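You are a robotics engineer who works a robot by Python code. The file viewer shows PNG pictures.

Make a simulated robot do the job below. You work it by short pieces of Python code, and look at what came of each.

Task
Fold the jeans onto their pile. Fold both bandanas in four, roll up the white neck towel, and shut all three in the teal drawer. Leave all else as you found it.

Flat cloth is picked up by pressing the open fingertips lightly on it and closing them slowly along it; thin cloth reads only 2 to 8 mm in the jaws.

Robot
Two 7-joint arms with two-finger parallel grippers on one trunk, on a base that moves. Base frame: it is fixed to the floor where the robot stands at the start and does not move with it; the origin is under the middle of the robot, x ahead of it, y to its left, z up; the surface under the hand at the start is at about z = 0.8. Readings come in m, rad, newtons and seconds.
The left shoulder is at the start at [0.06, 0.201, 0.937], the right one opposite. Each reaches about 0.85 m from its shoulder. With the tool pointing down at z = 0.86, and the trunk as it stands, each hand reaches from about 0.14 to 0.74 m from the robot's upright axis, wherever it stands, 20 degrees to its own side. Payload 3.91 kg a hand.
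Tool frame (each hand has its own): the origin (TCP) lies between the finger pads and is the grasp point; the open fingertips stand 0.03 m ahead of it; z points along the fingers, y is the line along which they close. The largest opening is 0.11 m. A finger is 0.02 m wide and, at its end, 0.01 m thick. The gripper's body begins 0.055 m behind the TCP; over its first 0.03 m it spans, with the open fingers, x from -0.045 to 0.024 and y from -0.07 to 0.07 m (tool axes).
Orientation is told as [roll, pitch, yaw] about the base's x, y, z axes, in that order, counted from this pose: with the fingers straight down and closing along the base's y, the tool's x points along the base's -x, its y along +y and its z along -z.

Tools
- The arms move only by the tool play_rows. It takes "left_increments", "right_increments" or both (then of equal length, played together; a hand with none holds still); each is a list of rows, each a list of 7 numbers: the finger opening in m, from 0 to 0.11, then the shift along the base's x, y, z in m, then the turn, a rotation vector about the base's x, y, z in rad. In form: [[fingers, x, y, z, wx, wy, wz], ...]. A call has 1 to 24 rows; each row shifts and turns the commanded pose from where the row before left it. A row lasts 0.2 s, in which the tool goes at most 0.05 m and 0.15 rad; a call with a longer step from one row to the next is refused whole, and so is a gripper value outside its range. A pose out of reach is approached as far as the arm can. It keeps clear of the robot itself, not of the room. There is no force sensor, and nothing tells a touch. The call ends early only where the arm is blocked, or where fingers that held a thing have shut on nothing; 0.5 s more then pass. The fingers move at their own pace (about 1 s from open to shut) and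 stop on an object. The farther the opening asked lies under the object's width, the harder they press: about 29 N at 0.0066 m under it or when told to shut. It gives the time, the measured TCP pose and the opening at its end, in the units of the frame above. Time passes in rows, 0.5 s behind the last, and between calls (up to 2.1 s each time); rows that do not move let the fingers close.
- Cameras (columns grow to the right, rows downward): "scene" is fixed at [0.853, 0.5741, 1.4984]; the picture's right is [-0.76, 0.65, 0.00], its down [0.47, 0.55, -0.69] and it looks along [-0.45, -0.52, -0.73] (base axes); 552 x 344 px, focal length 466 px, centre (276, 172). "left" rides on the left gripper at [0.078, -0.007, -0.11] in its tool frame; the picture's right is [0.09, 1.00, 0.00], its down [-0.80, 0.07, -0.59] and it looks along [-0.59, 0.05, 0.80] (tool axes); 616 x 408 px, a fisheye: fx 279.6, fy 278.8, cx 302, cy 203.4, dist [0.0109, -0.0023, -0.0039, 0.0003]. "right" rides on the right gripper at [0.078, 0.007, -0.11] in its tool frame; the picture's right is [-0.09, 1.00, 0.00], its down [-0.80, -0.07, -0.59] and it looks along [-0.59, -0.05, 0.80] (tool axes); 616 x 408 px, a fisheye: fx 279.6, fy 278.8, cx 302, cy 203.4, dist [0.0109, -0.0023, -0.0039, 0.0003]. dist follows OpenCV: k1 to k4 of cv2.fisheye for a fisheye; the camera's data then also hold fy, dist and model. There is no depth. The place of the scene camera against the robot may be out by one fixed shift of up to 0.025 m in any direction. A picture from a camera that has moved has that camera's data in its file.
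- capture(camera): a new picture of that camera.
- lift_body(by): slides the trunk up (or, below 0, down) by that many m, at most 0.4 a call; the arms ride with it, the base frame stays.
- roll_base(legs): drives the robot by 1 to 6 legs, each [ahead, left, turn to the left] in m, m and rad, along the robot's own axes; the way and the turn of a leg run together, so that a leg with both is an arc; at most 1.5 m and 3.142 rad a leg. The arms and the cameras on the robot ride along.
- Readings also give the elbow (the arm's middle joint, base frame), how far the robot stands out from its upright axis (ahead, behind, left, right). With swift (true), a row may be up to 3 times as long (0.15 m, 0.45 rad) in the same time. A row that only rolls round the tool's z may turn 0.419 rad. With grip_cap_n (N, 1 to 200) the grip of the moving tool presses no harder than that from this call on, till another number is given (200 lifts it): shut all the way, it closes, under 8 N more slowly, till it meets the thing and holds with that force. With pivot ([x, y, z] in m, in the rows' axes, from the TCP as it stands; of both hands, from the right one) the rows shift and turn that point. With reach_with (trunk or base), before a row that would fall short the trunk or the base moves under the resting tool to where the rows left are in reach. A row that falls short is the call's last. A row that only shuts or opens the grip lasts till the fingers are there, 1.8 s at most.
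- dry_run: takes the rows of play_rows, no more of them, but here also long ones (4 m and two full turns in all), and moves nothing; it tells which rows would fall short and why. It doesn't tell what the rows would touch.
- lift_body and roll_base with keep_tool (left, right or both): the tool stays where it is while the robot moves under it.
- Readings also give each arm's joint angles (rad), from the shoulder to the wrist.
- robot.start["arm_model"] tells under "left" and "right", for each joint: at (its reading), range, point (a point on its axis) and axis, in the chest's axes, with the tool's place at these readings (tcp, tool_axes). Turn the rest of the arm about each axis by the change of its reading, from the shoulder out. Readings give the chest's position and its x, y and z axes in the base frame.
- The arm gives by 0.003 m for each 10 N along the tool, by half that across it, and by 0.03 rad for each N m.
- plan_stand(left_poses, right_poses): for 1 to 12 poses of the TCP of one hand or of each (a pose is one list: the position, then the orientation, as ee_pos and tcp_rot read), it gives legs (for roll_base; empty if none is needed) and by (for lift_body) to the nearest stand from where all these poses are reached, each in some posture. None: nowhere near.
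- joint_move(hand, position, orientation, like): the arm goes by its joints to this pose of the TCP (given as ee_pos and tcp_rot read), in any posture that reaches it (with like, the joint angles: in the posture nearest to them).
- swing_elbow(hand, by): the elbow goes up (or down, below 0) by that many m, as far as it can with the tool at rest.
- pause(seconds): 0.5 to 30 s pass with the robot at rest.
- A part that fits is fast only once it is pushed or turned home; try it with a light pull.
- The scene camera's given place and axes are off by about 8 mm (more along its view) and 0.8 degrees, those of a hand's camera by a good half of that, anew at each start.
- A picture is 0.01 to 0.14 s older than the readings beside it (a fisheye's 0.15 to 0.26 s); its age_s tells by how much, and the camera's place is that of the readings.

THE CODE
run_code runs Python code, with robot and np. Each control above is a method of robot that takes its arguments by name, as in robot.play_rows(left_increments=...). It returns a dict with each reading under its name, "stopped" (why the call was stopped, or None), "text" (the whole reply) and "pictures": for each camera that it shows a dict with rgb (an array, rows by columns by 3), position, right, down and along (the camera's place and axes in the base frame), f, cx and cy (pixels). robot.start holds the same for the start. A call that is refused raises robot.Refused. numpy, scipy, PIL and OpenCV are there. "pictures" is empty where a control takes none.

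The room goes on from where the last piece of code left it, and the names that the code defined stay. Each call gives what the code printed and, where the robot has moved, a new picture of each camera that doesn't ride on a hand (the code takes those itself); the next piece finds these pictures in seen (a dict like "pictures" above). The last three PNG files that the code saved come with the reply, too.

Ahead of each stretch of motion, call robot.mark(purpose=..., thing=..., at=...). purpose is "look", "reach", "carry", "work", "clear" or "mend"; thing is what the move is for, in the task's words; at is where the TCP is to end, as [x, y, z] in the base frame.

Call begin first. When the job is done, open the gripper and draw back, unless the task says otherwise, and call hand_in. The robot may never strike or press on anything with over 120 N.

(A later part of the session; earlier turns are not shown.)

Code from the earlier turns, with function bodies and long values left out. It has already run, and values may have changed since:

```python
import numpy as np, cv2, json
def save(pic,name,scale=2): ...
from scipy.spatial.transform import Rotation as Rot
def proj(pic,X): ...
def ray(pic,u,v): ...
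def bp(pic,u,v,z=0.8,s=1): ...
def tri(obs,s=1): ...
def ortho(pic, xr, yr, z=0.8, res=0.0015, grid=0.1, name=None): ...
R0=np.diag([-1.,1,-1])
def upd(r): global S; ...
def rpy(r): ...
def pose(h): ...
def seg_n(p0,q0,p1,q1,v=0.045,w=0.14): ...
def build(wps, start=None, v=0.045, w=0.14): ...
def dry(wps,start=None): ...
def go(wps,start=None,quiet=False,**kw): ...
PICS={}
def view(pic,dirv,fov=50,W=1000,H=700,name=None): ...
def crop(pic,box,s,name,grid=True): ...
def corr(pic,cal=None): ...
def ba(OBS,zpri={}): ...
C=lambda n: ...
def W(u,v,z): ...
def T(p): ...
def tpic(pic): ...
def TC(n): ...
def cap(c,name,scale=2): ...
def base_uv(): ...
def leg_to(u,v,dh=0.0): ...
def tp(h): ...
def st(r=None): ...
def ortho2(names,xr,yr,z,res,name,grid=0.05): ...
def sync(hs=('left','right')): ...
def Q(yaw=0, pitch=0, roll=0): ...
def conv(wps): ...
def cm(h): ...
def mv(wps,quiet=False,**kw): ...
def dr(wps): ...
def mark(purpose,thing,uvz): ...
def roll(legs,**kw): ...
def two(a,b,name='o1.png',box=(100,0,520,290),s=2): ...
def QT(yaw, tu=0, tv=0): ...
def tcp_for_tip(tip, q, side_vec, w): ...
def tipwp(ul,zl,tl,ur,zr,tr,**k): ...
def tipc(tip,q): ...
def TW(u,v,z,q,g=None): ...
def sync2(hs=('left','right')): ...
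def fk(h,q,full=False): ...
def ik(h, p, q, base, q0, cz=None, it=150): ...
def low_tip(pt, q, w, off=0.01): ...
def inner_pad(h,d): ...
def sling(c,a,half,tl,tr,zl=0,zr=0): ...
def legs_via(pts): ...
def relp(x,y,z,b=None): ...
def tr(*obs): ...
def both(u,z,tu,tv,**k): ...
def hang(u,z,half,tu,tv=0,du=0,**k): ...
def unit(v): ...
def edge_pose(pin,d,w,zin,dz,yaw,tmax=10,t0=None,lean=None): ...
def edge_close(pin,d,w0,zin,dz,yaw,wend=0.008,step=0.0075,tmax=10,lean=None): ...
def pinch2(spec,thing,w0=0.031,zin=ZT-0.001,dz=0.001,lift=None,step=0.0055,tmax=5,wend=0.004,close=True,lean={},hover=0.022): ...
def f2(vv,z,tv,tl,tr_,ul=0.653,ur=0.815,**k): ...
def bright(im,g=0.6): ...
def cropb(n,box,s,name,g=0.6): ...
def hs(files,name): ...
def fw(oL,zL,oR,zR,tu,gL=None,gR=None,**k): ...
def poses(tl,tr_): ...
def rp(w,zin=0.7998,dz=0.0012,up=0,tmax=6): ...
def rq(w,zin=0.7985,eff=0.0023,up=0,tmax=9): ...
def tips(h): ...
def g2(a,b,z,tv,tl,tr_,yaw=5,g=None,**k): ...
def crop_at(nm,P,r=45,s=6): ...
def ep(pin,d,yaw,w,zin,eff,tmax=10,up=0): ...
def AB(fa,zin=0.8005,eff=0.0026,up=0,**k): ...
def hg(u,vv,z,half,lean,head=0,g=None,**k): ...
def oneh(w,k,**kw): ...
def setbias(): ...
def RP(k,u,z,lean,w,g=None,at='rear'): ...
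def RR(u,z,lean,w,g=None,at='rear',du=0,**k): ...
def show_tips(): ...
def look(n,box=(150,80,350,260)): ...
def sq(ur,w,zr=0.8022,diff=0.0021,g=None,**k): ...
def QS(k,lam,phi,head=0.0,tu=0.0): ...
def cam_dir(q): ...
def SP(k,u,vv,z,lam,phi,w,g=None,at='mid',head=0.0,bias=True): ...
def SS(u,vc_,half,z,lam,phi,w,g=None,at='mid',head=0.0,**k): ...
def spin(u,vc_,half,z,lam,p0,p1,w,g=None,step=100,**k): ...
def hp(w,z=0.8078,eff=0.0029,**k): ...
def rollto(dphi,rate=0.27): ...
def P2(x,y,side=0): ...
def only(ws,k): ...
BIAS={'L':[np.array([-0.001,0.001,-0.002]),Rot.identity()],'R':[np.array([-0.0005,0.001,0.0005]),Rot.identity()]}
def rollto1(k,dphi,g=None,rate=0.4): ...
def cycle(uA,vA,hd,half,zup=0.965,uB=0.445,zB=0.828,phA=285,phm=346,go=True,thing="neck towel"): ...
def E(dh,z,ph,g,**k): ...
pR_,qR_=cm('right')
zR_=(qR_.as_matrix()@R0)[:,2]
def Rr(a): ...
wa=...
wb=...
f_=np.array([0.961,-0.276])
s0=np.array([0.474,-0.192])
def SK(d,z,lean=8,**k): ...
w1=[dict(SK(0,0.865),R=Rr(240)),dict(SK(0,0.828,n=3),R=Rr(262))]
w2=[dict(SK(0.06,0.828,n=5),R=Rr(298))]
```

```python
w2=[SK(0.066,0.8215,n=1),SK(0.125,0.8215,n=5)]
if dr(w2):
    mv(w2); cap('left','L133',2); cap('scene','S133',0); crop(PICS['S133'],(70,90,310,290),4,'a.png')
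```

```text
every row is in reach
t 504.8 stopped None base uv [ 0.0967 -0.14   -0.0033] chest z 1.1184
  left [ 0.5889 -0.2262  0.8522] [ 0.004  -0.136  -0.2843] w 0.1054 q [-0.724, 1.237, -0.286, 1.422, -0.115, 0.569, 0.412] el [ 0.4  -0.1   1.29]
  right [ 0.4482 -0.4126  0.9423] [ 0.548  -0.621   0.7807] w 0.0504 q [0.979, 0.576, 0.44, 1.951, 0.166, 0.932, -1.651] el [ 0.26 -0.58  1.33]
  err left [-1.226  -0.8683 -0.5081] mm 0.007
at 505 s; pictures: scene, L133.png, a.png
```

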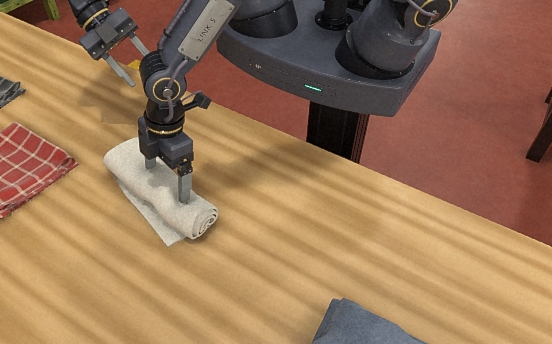

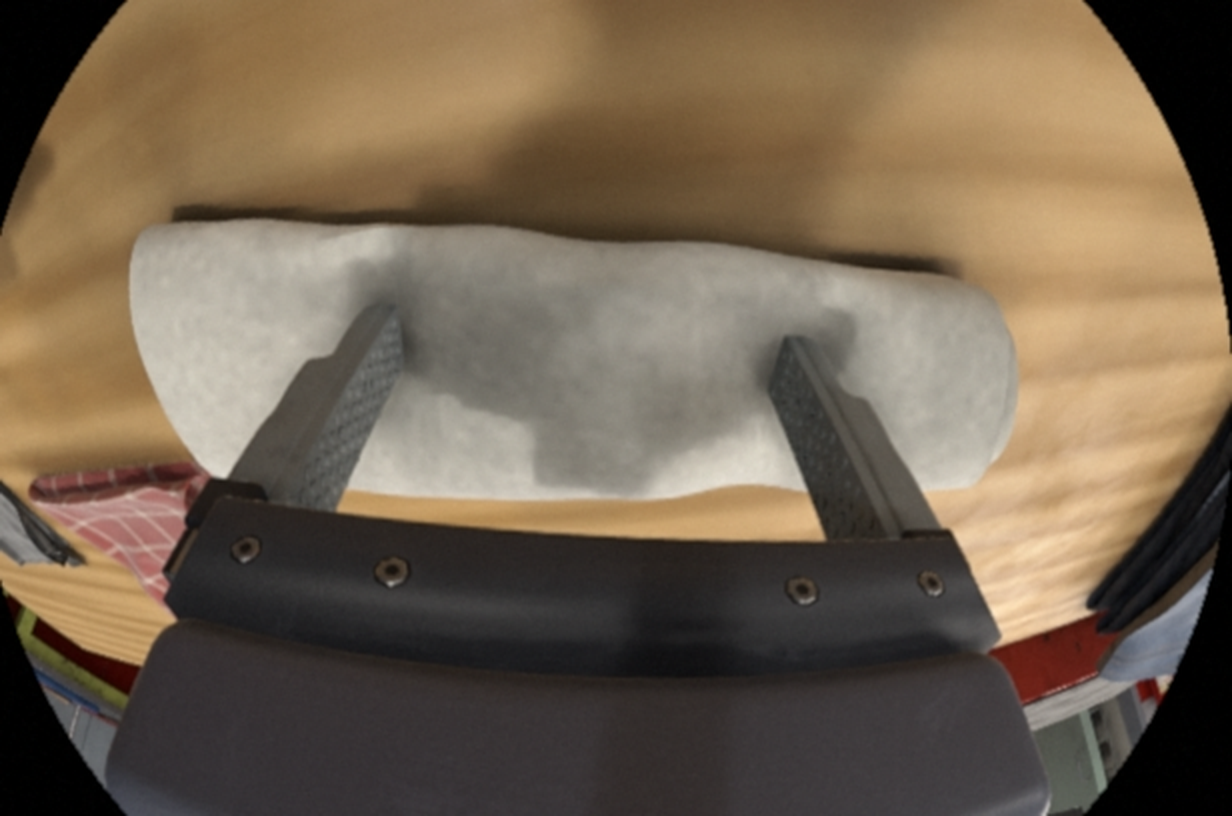

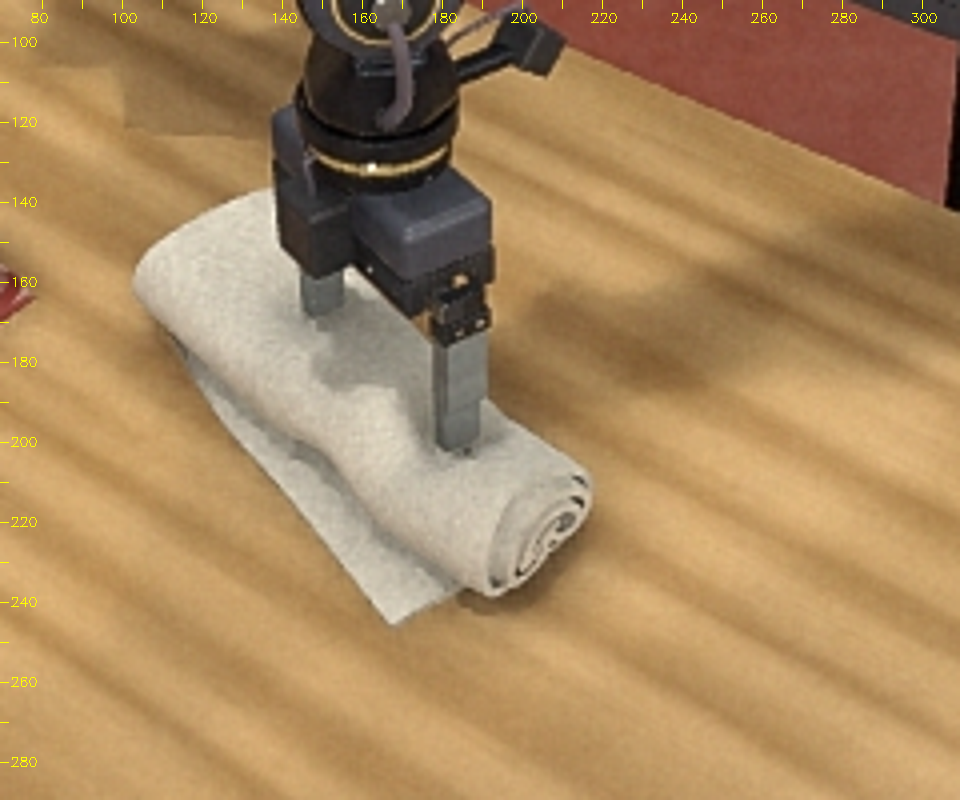

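```python
for nm in ('R1','R2','L35','L36','L37'):
    c=TC(nm); u,v,ok=proj(c,np.array([[(0.28,-0.755,0.72)]])); print(nm,np.round(c['position'],3),u,v)
def cropP(nm,P,r,s,g=0.7):
    u,v,ok=proj(TC(nm),np.array([[P]])); u=int(u[0,0]); v=int(v[0,0]); H_,W_=np.asarray(PICS[nm]['rgb']).shape[:2]
    cropb(nm,(max(u-r,0),max(v-r,0),min(u+r,W_),min(v+r,H_)),s,'t_'+nm+'.png',g=g); return 't_'+nm+'.png'
hs([cropP(nm,(0.29,-0.755,0.72),90,4) for nm in ('R1','R2')],'a.png')
hs([cropP(nm,(0.29,-0.755,0.72),110,3) for nm in ('L35','L36','L37')],'b.png')
```

```text
R1 [ 0.251 -0.249  1.407] [[114.1836]] [[41.8628]]
R2 [ 0.098 -0.559  1.091] [[120.0174]] [[-23.0076]]
L35 [ 0.332 -0.951  1.008] [[497.7637]] [[120.3841]]
L36 [ 0.314 -0.92   0.956] [[594.9075]] [[198.9601]]
L37 [ 0.314 -0.92   0.955] [[594.4405]] [[199.199]]
at 505 s; pictures: a.png, b.png
```

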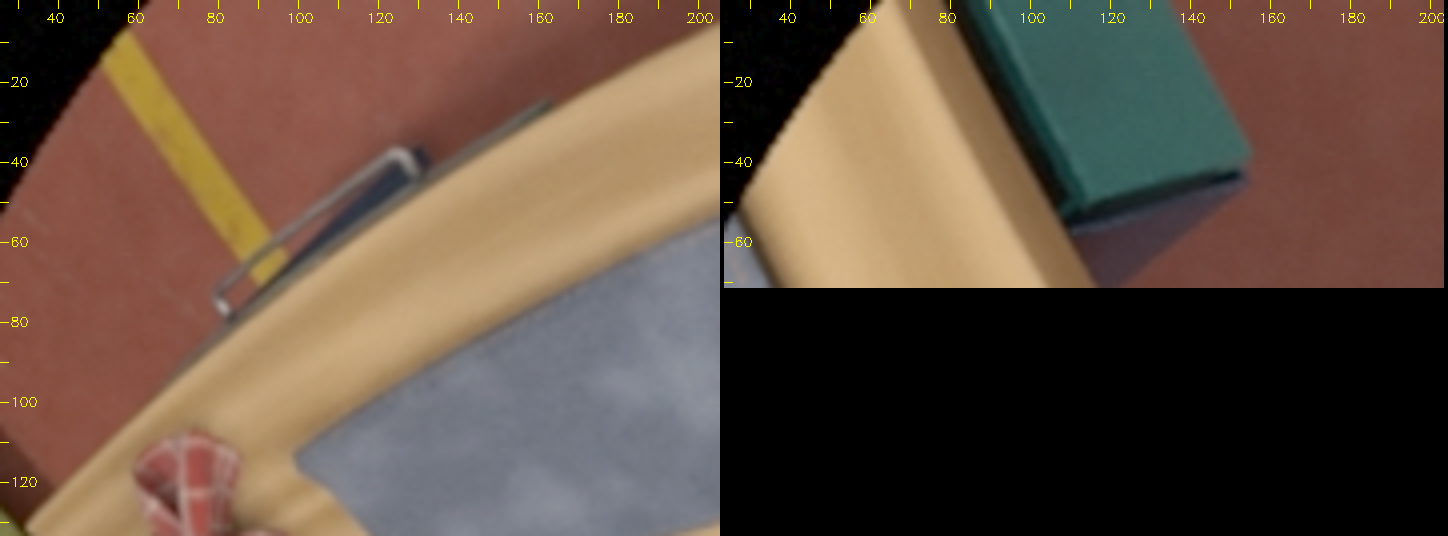

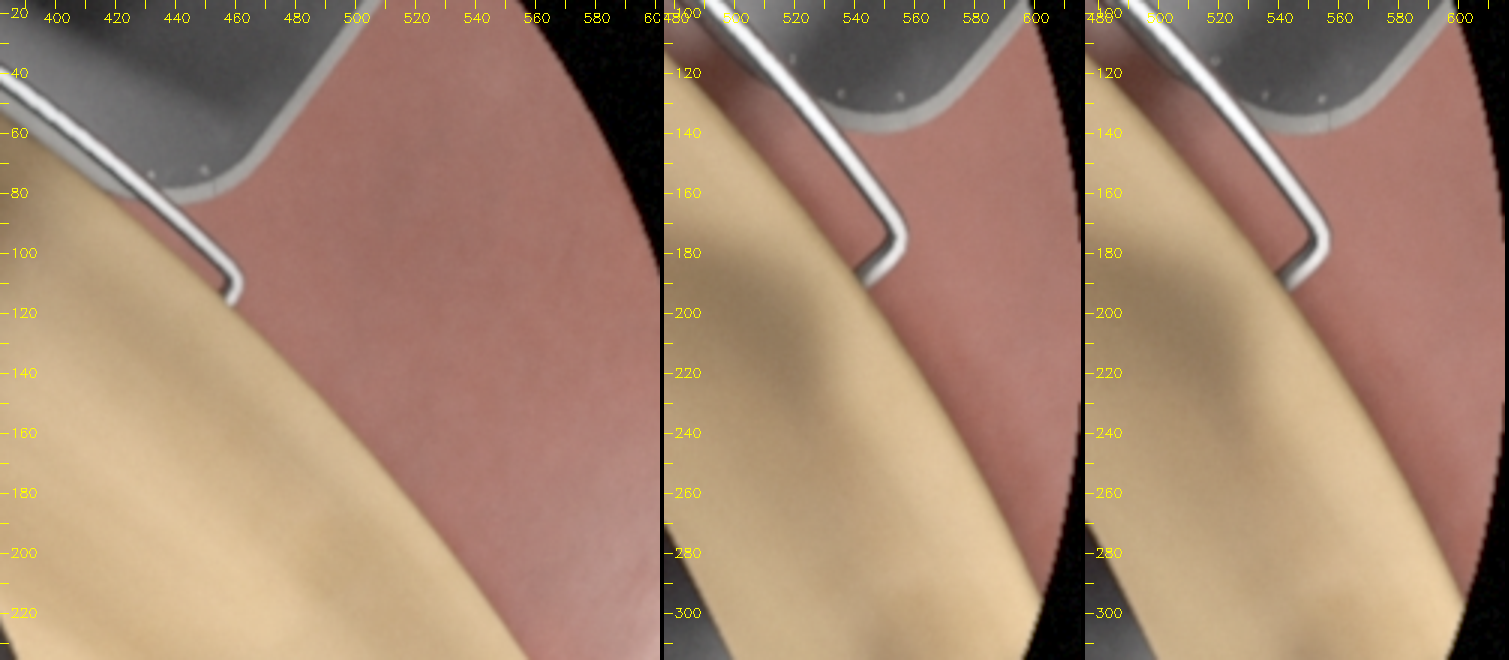

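```python
print(tr(('R1',125.5,37.5),('L35',460,110),('L36',555,175)))
hz=tr(('R1',125.5,37.5),('L35',460,110),('L36',555,175))[0][2]
print(T(bp(C('R1'),79.5,74,hz)))
def bpu(nm,px,py,u0):
    a=T(bp(C(nm),px,py,0.8)); c=np.array(TC(nm)['position']); d=a-c; return (c+d*(u0-c[0])/d[0]).round(3)
for u0 in (0.32,0.335): print([bpu('R2',x,y,u0) for x,y in ((113,51),(155,39),(104,72))])
hs([cropP(nm,(0.29,-0.95,0.72),120,3) for nm in ('L35','L36')],'b.png')
```

```text
(array([ 0.2953, -0.7653,  0.6481]), array([0.0021, 0.0018, 0.0006]))
[ 0.2949 -1.0036  0.6481]
[array([ 0.32 , -0.654,  0.761]), array([ 0.32 , -0.656,  0.634]), array([ 0.32, -0.63,  0.8 ])]
[array([ 0.335, -0.66 ,  0.738]), array([ 0.335, -0.663,  0.603]), array([ 0.335, -0.635,  0.78 ])]
at 505 s; pictures: b.png
```

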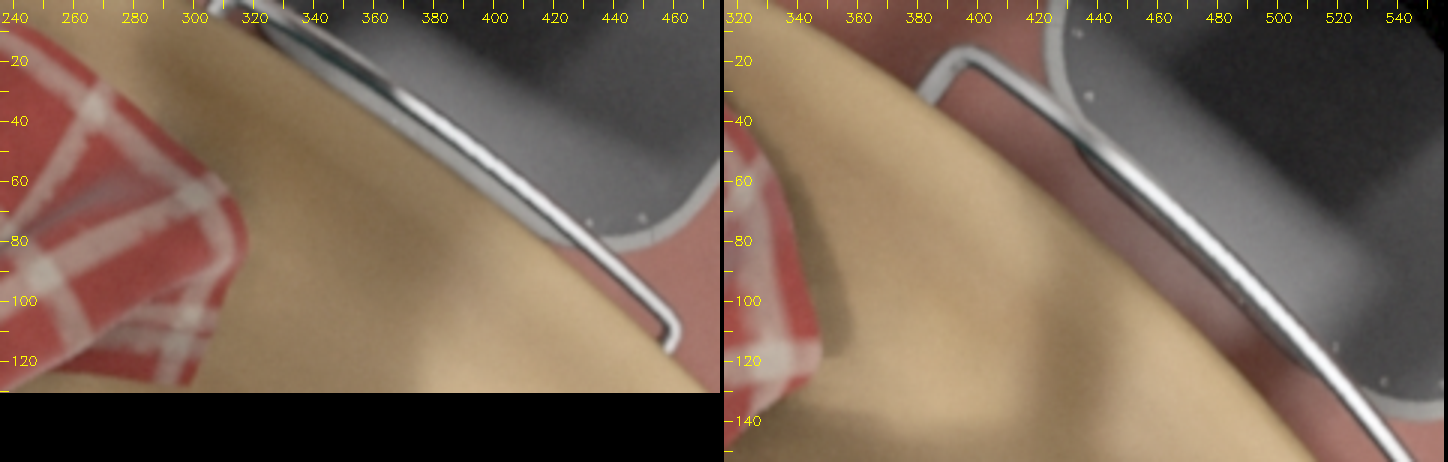

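```python
print(tr(('R1',79.5,74),('L36',396,18),('L35',313,0)))
print([T(bp(C('L133'),x/2,y/2,0.82)).round(3) for x,y in ((590,240),(590,497),(131,270),(1018,380))])
print([T(bp(C('S133'),x,y,0.803)).round(3) for x,y in ((167,245),(145,218),(125,195))],[T(bp(C('S133'),x,y,0.818)).round(3) for x,y in ((192,238),(150,202),(104,160))])
```

```text
(array([ 0.2952, -1.0018,  0.6501]), array([0.0004, 0.001 , 0.0012]))
[array([ 0.561, -0.22 ,  0.82 ]), array([ 0.665, -0.242,  0.82 ]), array([ 0.53 , -0.364,  0.82 ]), array([ 0.635, -0.077,  0.82 ])]
[array([ 0.692, -0.142,  0.803]), array([ 0.667, -0.216,  0.803]), array([ 0.645, -0.287,  0.803])] [array([ 0.664, -0.106,  0.818]), array([ 0.64 , -0.224,  0.818]), array([ 0.606, -0.377,  0.818])]
at 505 s; pictures: none, as the robot has not moved
```

```python
def RQ(k,c0,hd,s,z,lean,w,g=None,at='rear'):
    h=np.radians(hd); f=np.array([np.cos(h),np.sin(h),0]); a=np.radians(lean)
    q=QT(hd+(-90 if k=='L' else 90),lean*f[0],lean*f[1]); c=f*np.cos(a)+np.array([0,0,np.sin(a)])
    p=tipc(np.array([c0[0],c0[1],z])+s*f+{'rear':0.5,'mid':0,'front':-0.5}[at]*w*c,q)
    return (p-BIAS[k][0],q,w if g is None else g)
c0=(0.602,-0.226)
w1=[dict(L=SK(0.125,0.865)['L'],n=2),dict(L=RQ('L',c0,-16,-0.053,0.868,6,0.105),R=(cm('right')[0]+[0,-0.03,0.03],QT(90,20,0),0.05)),dict(L=RQ('L',c0,-16,-0.053,0.8025,5,0.105),v=0.025)]
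w2=[dict(L=RQ('L',c0,-16,-0.028,0.8035,10,0.06),n=3,ramp=True),dict(L=RQ('L',c0,-16,-0.006,0.8065,27,0.026,0.016),n=3,ramp=True),dict(L=RQ('L',c0,-16,-0.006,0.8065,27,0.026,0.016),n=2)]
w3=[dict(L=RQ('L',c0,-16,-0.01,0.95,15,0.024,0.016),v=0.03)]
if dr(w1+w2+w3):
    mark("reach","neck towel",(0.60,-0.226,0.838)); mv(w1,quiet=True); cap('left','L134',0); mv(w2,quiet=True); show_tips()
    mark("carry","neck towel",(0.60,-0.226,0.98)); mv(w3); cap('left','L135',0); two('L134','L135',box=(110,0,500,280)); cap('scene','S135',0); crop(PICS['S135'],(50,50,290,270),4,'a.png')
```

```text
every row is in reach
left w 0.0193 rear [ 0.5984 -0.227   0.8081] front [ 0.615  -0.2318  0.8168]
right w 0.0504 rear [ 0.435  -0.4424  0.9357] front [ 0.4824 -0.4422  0.9529]
t 512.3 stopped None base uv [ 0.0967 -0.14   -0.0033] chest z 1.1184
  left [ 0.596  -0.2262  0.9829] [ 0.26    0.002  -1.8533] w 0.0189 q [-0.6, 0.927, 0.033, 1.504, -0.599, 0.752, -0.824] el [ 0.38 -0.01  1.36]
  right [ 0.4485 -0.4424  0.9724] [-0.347  -0.002   1.5767] w 0.0504 q [0.443, 0.157, 0.11, 2.37, -0.908, 0.262, -1.136] el [ 0.21 -0.48  1.42]
  err left [-1.0953 -0.9081 -1.1836] mm 0.004
at 513 s; pictures: scene, o1.png, a.png
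```

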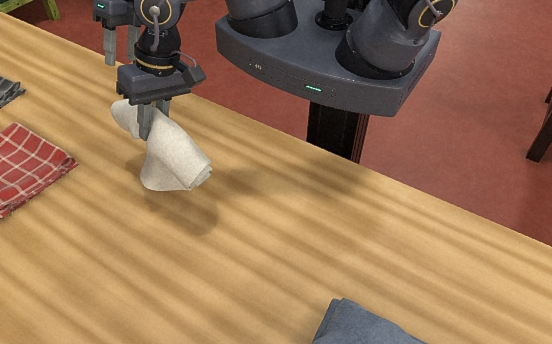

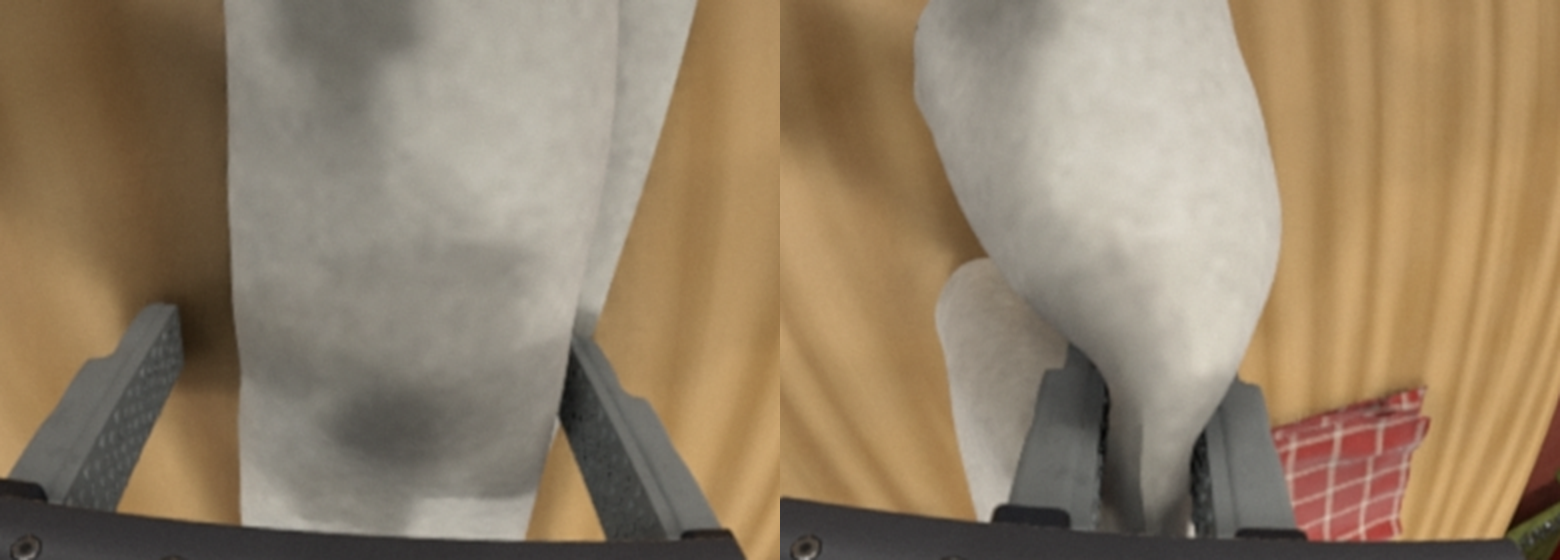

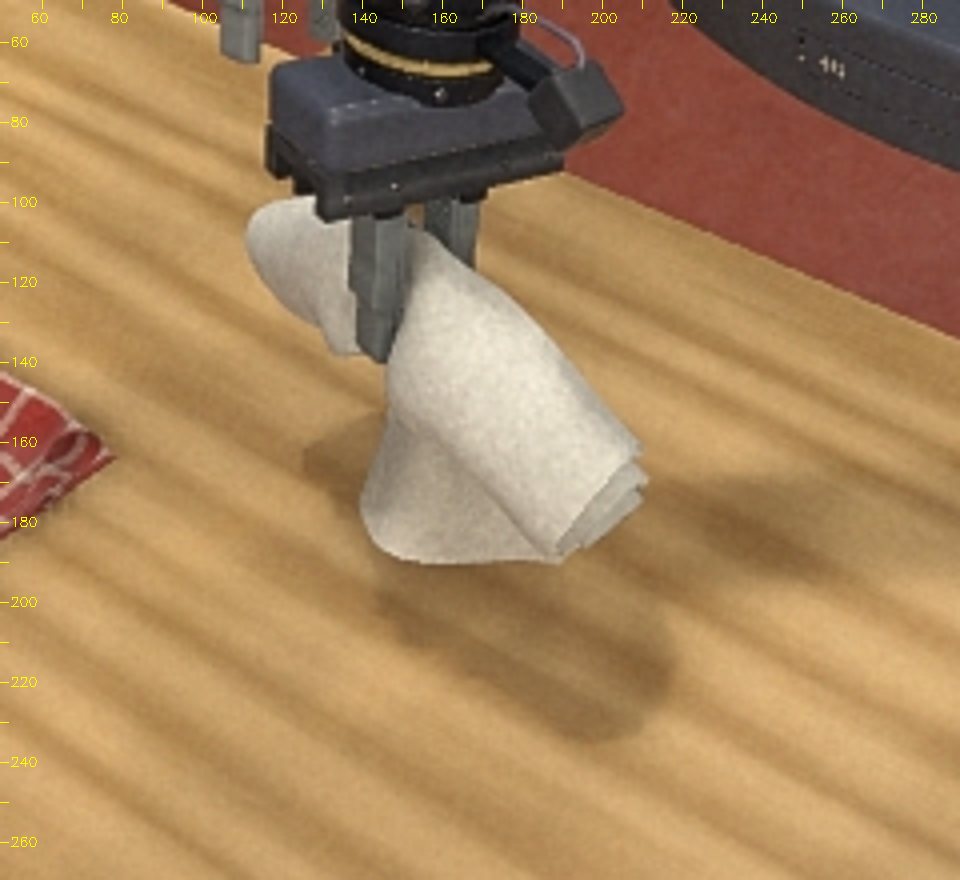

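```python
cap('right','R135',2); cap('left','L135',2)
```

```text
at 514 s; pictures: R135.png, L135.png
```

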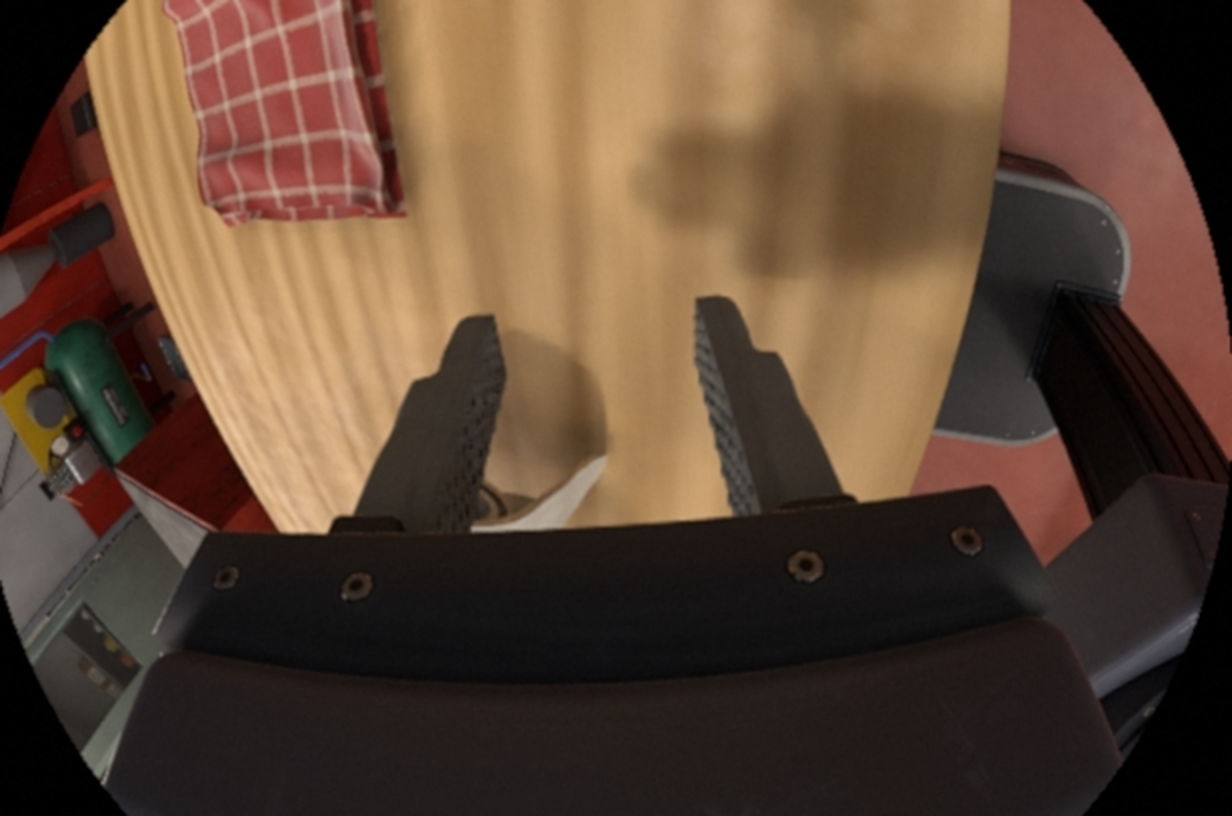

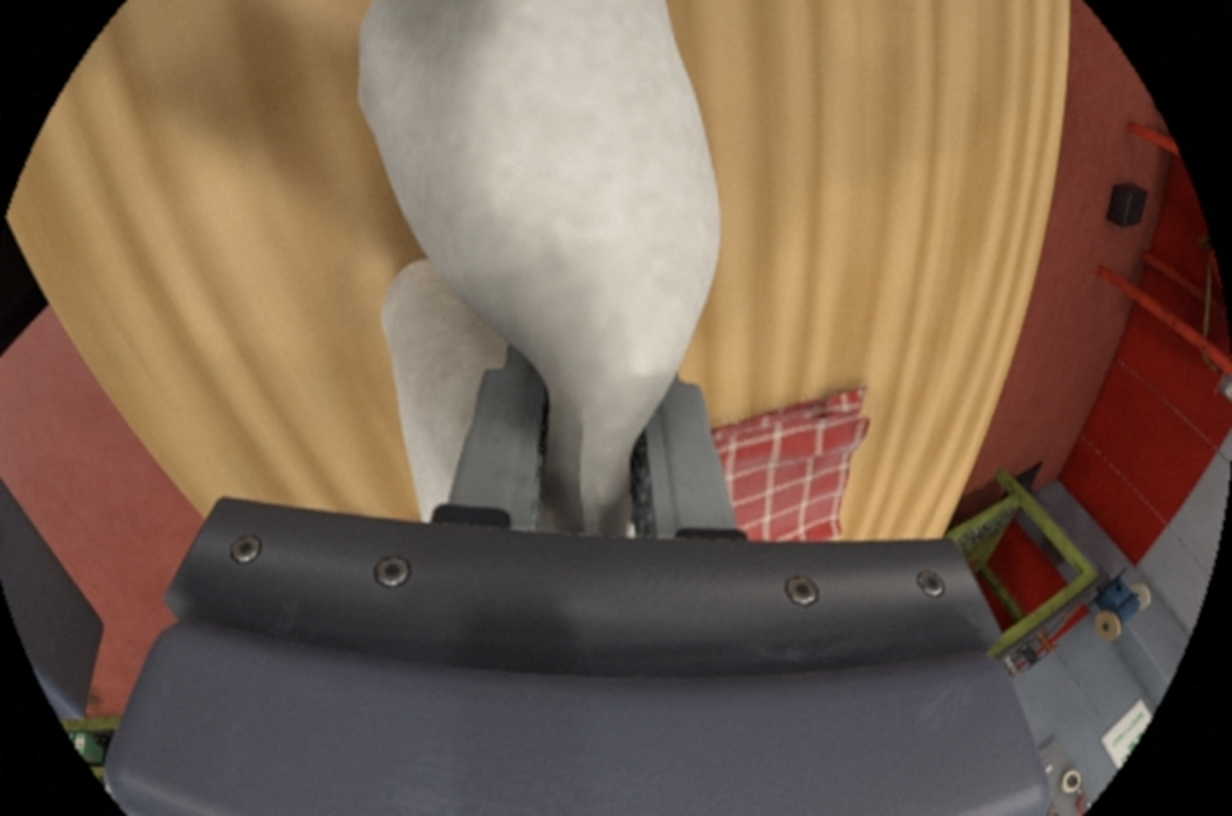

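```python
import inspect
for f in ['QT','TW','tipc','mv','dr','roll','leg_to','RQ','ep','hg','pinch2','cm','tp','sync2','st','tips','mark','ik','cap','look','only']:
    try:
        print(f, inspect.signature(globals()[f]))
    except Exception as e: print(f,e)
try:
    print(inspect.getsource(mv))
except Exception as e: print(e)
st(); show_tips()
cap('scene','s_a',2); cap('left','l_a',1.5); cap('right','r_a',1.5)
```

```text
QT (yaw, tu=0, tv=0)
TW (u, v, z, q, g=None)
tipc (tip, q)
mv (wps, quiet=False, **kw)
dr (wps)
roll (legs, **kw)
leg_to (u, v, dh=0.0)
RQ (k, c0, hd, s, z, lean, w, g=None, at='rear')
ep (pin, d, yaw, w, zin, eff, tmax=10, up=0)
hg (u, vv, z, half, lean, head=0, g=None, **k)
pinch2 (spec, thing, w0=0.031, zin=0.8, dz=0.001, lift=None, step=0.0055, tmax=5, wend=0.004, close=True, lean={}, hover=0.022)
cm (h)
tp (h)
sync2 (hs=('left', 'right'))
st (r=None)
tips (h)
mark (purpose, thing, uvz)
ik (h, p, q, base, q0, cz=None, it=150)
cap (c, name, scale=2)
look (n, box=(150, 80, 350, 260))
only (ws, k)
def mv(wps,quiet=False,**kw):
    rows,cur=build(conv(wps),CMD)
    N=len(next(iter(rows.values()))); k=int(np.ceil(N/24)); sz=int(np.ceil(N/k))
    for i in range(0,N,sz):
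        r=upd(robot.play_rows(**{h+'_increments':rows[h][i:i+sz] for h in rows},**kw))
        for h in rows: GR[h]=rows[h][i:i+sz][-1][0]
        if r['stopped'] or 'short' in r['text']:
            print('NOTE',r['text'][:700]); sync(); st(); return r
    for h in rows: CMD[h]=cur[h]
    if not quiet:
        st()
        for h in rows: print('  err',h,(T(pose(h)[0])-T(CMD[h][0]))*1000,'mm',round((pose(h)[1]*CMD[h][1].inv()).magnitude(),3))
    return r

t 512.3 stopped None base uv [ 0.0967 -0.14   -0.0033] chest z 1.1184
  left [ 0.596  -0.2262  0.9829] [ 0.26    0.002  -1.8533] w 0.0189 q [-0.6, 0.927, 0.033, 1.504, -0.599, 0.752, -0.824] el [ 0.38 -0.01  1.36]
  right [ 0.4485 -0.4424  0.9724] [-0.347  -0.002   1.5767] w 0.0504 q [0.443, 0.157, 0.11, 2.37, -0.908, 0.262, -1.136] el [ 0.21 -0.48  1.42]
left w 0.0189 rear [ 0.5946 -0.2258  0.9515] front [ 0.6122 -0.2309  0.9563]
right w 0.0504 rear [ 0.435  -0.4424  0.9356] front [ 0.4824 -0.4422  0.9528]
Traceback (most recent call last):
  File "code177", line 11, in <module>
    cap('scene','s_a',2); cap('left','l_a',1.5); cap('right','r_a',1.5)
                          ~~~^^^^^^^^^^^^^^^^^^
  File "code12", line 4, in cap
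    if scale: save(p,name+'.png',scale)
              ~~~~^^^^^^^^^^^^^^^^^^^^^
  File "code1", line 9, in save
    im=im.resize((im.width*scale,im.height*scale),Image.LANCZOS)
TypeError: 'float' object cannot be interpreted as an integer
at 514 s; pictures: s_a.png
```

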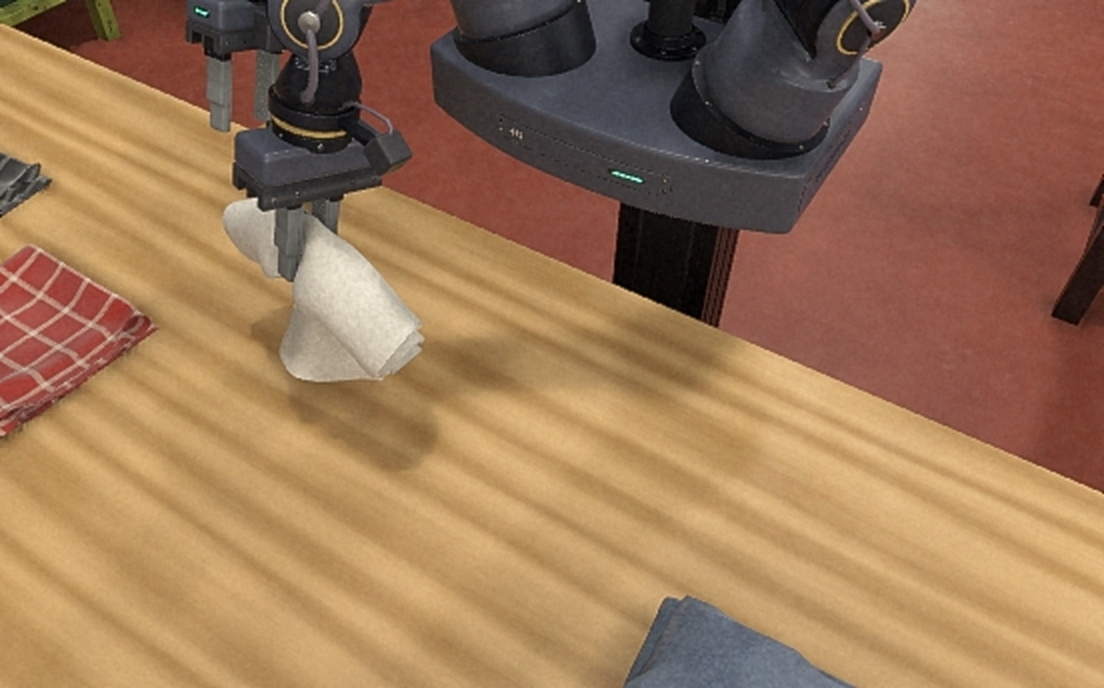

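```python
print(list(PICS.keys())[-60:])
cap('left','l_a',2); cap('right','r_a',2)
```

```text
['S108', 'L109', 'R109', 'S109', 'L110', 'R110', 'S110', 'L111', 'R111', 'S111', 'L112', 'R112', 'S112', 'R113', 'R114', 'S115', 'L116', 'R116', 'S116', 'L117', 'R117', 'L118', 'R118', 'S118', 'R119', 'R120', 'L121', 'R121', 'S121', 'L122', 'L123', 'S124', 'L125', 'R125', 'S125', 'L126', 'R126', 'S126', 'L127', 'R127', 'S127', 'L128', 'S128', 'L129', 'R129', 'S129', 'S130', 'L131', 'S131', 'R131', 'L132', 'S132', 'L133', 'S133', 'L134', 'L135', 'S135', 'R135', 's_a', 'l_a']
at 514 s; pictures: l_a.png, r_a.png
```

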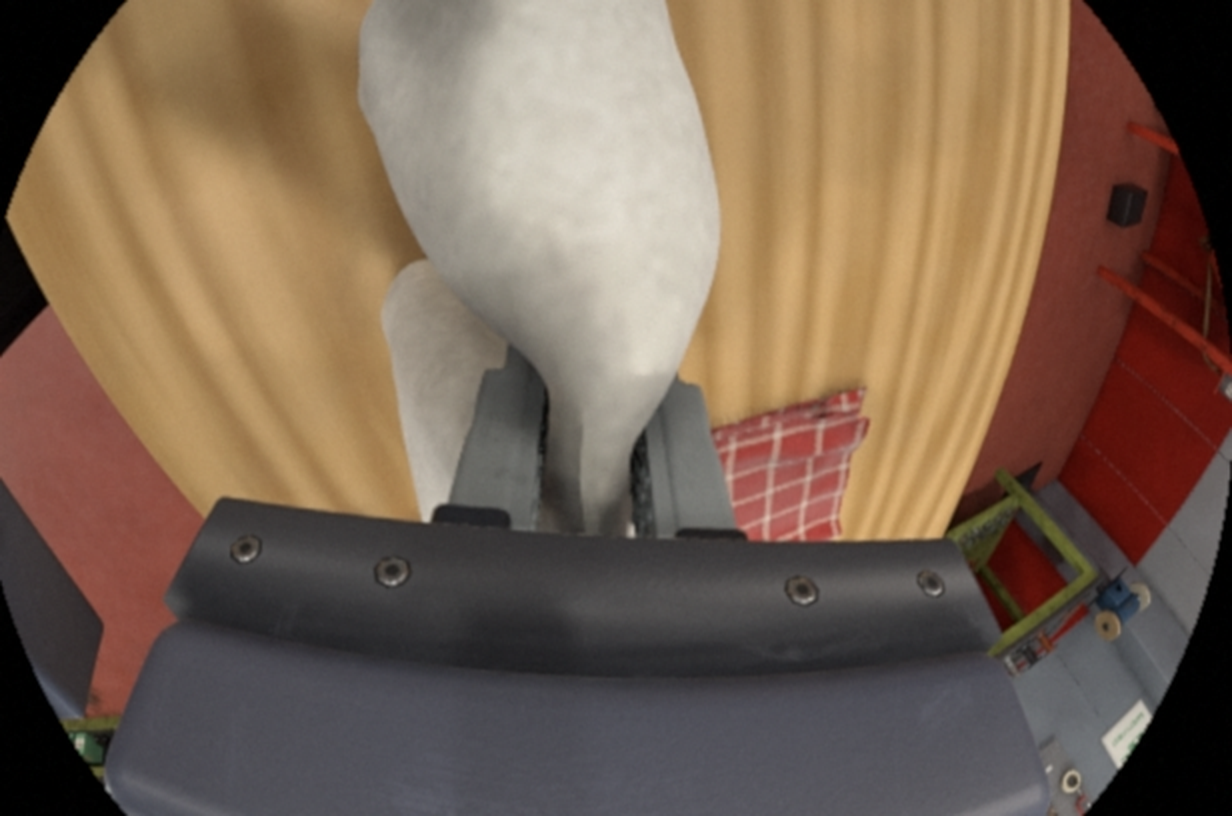

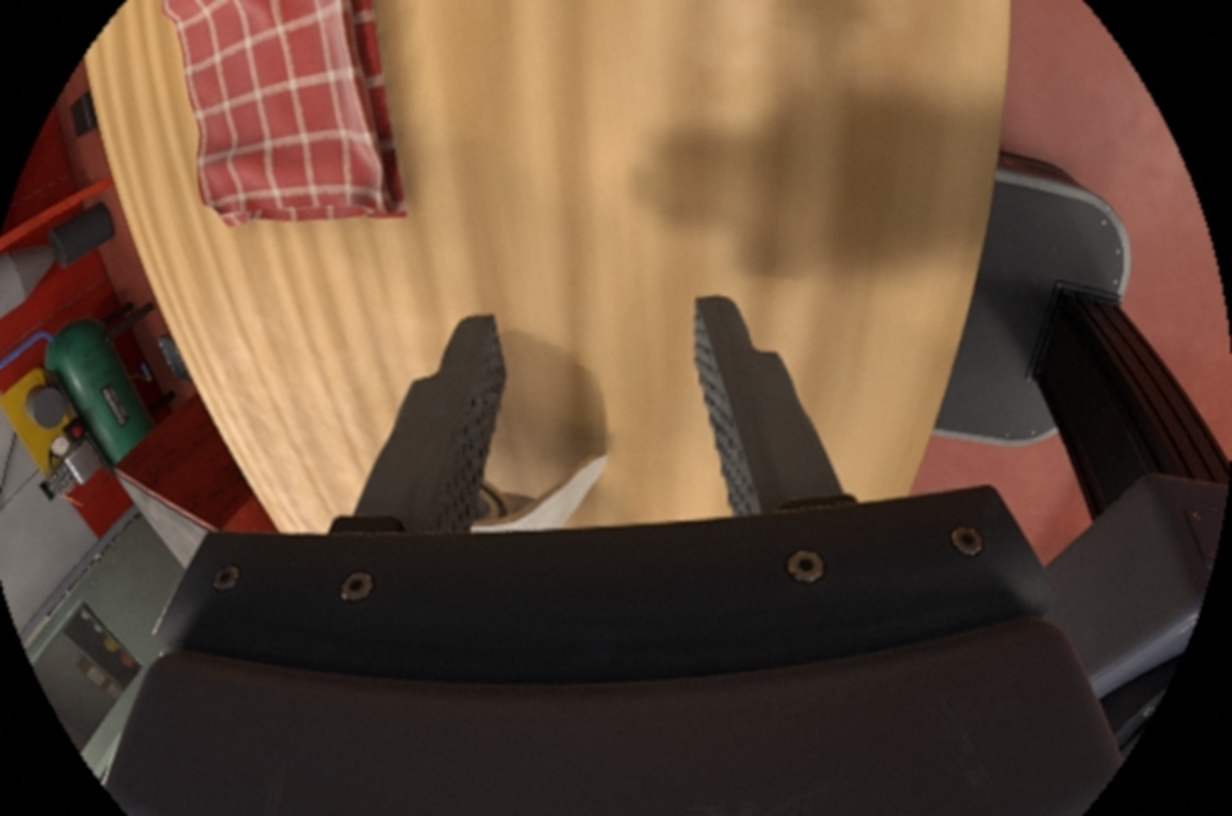

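```python
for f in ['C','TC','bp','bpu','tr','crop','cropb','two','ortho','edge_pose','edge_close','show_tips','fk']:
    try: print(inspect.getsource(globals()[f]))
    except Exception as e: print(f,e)
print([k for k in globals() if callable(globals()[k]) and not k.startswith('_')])
for n,p in PICS.items():
    pos=T(p['position'])
    if pos[0]<0.33: print(n,pos.round(2))
```

```text
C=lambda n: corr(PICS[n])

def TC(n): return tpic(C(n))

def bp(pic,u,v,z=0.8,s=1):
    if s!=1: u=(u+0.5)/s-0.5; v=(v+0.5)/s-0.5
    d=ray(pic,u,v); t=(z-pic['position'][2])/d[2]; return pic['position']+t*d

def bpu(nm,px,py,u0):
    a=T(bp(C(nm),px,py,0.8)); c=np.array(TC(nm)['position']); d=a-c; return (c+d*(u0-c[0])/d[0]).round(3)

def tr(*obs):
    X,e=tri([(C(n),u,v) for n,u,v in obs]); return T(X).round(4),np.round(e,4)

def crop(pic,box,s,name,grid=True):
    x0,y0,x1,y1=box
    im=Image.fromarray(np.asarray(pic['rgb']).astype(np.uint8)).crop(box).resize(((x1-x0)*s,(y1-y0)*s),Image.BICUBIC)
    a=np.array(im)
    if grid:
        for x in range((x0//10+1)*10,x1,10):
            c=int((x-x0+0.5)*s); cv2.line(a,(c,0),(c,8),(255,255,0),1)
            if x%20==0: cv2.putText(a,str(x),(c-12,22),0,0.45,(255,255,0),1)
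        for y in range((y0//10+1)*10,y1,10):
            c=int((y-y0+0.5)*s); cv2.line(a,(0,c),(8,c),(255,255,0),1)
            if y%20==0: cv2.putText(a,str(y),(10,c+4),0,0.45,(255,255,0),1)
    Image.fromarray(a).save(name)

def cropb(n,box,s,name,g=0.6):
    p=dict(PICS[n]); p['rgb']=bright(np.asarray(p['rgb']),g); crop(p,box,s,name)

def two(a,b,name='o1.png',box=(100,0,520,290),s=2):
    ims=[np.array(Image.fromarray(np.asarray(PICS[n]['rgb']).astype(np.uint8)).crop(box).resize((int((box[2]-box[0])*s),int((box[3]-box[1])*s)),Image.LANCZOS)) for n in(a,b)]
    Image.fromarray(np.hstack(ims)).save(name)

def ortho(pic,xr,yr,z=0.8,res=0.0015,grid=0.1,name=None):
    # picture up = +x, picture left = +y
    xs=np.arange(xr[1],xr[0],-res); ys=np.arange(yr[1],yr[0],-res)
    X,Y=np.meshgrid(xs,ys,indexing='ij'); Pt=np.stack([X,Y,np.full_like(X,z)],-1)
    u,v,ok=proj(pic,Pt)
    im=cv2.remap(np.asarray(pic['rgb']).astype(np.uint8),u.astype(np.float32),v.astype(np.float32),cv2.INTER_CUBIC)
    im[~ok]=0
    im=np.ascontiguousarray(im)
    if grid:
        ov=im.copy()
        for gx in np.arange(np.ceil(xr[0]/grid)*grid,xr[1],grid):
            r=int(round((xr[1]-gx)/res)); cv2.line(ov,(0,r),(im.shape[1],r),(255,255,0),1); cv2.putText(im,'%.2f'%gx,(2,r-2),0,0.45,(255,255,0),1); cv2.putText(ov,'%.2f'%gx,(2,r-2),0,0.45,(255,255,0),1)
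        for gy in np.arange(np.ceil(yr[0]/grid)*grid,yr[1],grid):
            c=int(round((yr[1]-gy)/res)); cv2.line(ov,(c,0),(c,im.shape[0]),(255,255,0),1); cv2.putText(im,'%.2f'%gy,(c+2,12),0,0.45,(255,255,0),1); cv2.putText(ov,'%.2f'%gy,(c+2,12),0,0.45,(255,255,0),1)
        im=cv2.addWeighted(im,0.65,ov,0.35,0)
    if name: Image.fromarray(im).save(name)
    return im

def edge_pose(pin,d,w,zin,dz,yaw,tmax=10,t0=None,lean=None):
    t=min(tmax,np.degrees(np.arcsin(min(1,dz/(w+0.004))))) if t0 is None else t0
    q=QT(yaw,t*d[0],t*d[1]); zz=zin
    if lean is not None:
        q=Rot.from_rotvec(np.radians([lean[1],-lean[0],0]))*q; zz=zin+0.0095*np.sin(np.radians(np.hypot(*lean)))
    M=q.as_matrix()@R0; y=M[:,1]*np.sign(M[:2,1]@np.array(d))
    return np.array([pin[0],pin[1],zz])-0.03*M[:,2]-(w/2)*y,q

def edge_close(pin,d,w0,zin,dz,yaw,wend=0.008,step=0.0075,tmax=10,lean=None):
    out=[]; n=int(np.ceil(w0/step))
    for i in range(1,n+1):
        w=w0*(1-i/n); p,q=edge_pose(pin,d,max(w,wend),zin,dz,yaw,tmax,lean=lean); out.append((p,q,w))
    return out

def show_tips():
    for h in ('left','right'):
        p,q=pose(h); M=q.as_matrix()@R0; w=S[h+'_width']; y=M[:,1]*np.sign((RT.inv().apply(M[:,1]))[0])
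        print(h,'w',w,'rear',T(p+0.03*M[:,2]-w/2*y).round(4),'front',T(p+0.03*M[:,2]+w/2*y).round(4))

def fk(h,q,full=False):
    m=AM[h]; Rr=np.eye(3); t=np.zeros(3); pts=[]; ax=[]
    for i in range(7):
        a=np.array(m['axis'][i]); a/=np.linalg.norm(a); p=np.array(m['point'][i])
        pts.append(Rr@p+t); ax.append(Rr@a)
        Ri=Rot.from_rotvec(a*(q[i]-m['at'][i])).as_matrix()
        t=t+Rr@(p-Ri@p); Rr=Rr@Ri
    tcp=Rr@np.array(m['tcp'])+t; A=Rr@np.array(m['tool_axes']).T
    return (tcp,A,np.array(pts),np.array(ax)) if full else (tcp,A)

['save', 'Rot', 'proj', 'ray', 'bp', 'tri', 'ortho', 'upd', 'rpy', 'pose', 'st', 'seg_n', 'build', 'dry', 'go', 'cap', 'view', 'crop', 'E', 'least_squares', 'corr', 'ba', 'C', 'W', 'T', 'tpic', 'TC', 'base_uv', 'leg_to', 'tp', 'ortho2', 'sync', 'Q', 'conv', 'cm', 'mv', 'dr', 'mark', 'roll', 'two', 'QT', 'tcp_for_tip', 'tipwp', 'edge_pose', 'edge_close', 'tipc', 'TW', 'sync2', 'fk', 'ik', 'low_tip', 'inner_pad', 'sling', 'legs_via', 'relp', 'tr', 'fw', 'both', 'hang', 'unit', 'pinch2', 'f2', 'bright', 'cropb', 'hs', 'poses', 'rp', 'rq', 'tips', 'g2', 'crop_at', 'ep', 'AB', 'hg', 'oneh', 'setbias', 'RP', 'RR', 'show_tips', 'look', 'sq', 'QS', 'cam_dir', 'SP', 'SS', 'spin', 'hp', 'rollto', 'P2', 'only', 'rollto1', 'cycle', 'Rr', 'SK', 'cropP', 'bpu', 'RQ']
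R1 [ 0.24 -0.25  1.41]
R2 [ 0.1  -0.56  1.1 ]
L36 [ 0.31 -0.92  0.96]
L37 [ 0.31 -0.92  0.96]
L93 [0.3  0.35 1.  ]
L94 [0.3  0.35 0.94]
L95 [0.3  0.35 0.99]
at 514 s; pictures: none, as the robot has not moved
```

```python
cropb('R2',(0,0,616,408),2,'a.png',0.7); cropb('L36',(0,0,616,408),2,'b.png',0.6); cropb('R1',(0,0,616,408),2,'c.png',0.7)
```

```text
at 514 s; pictures: a.png, b.png, c.png
```

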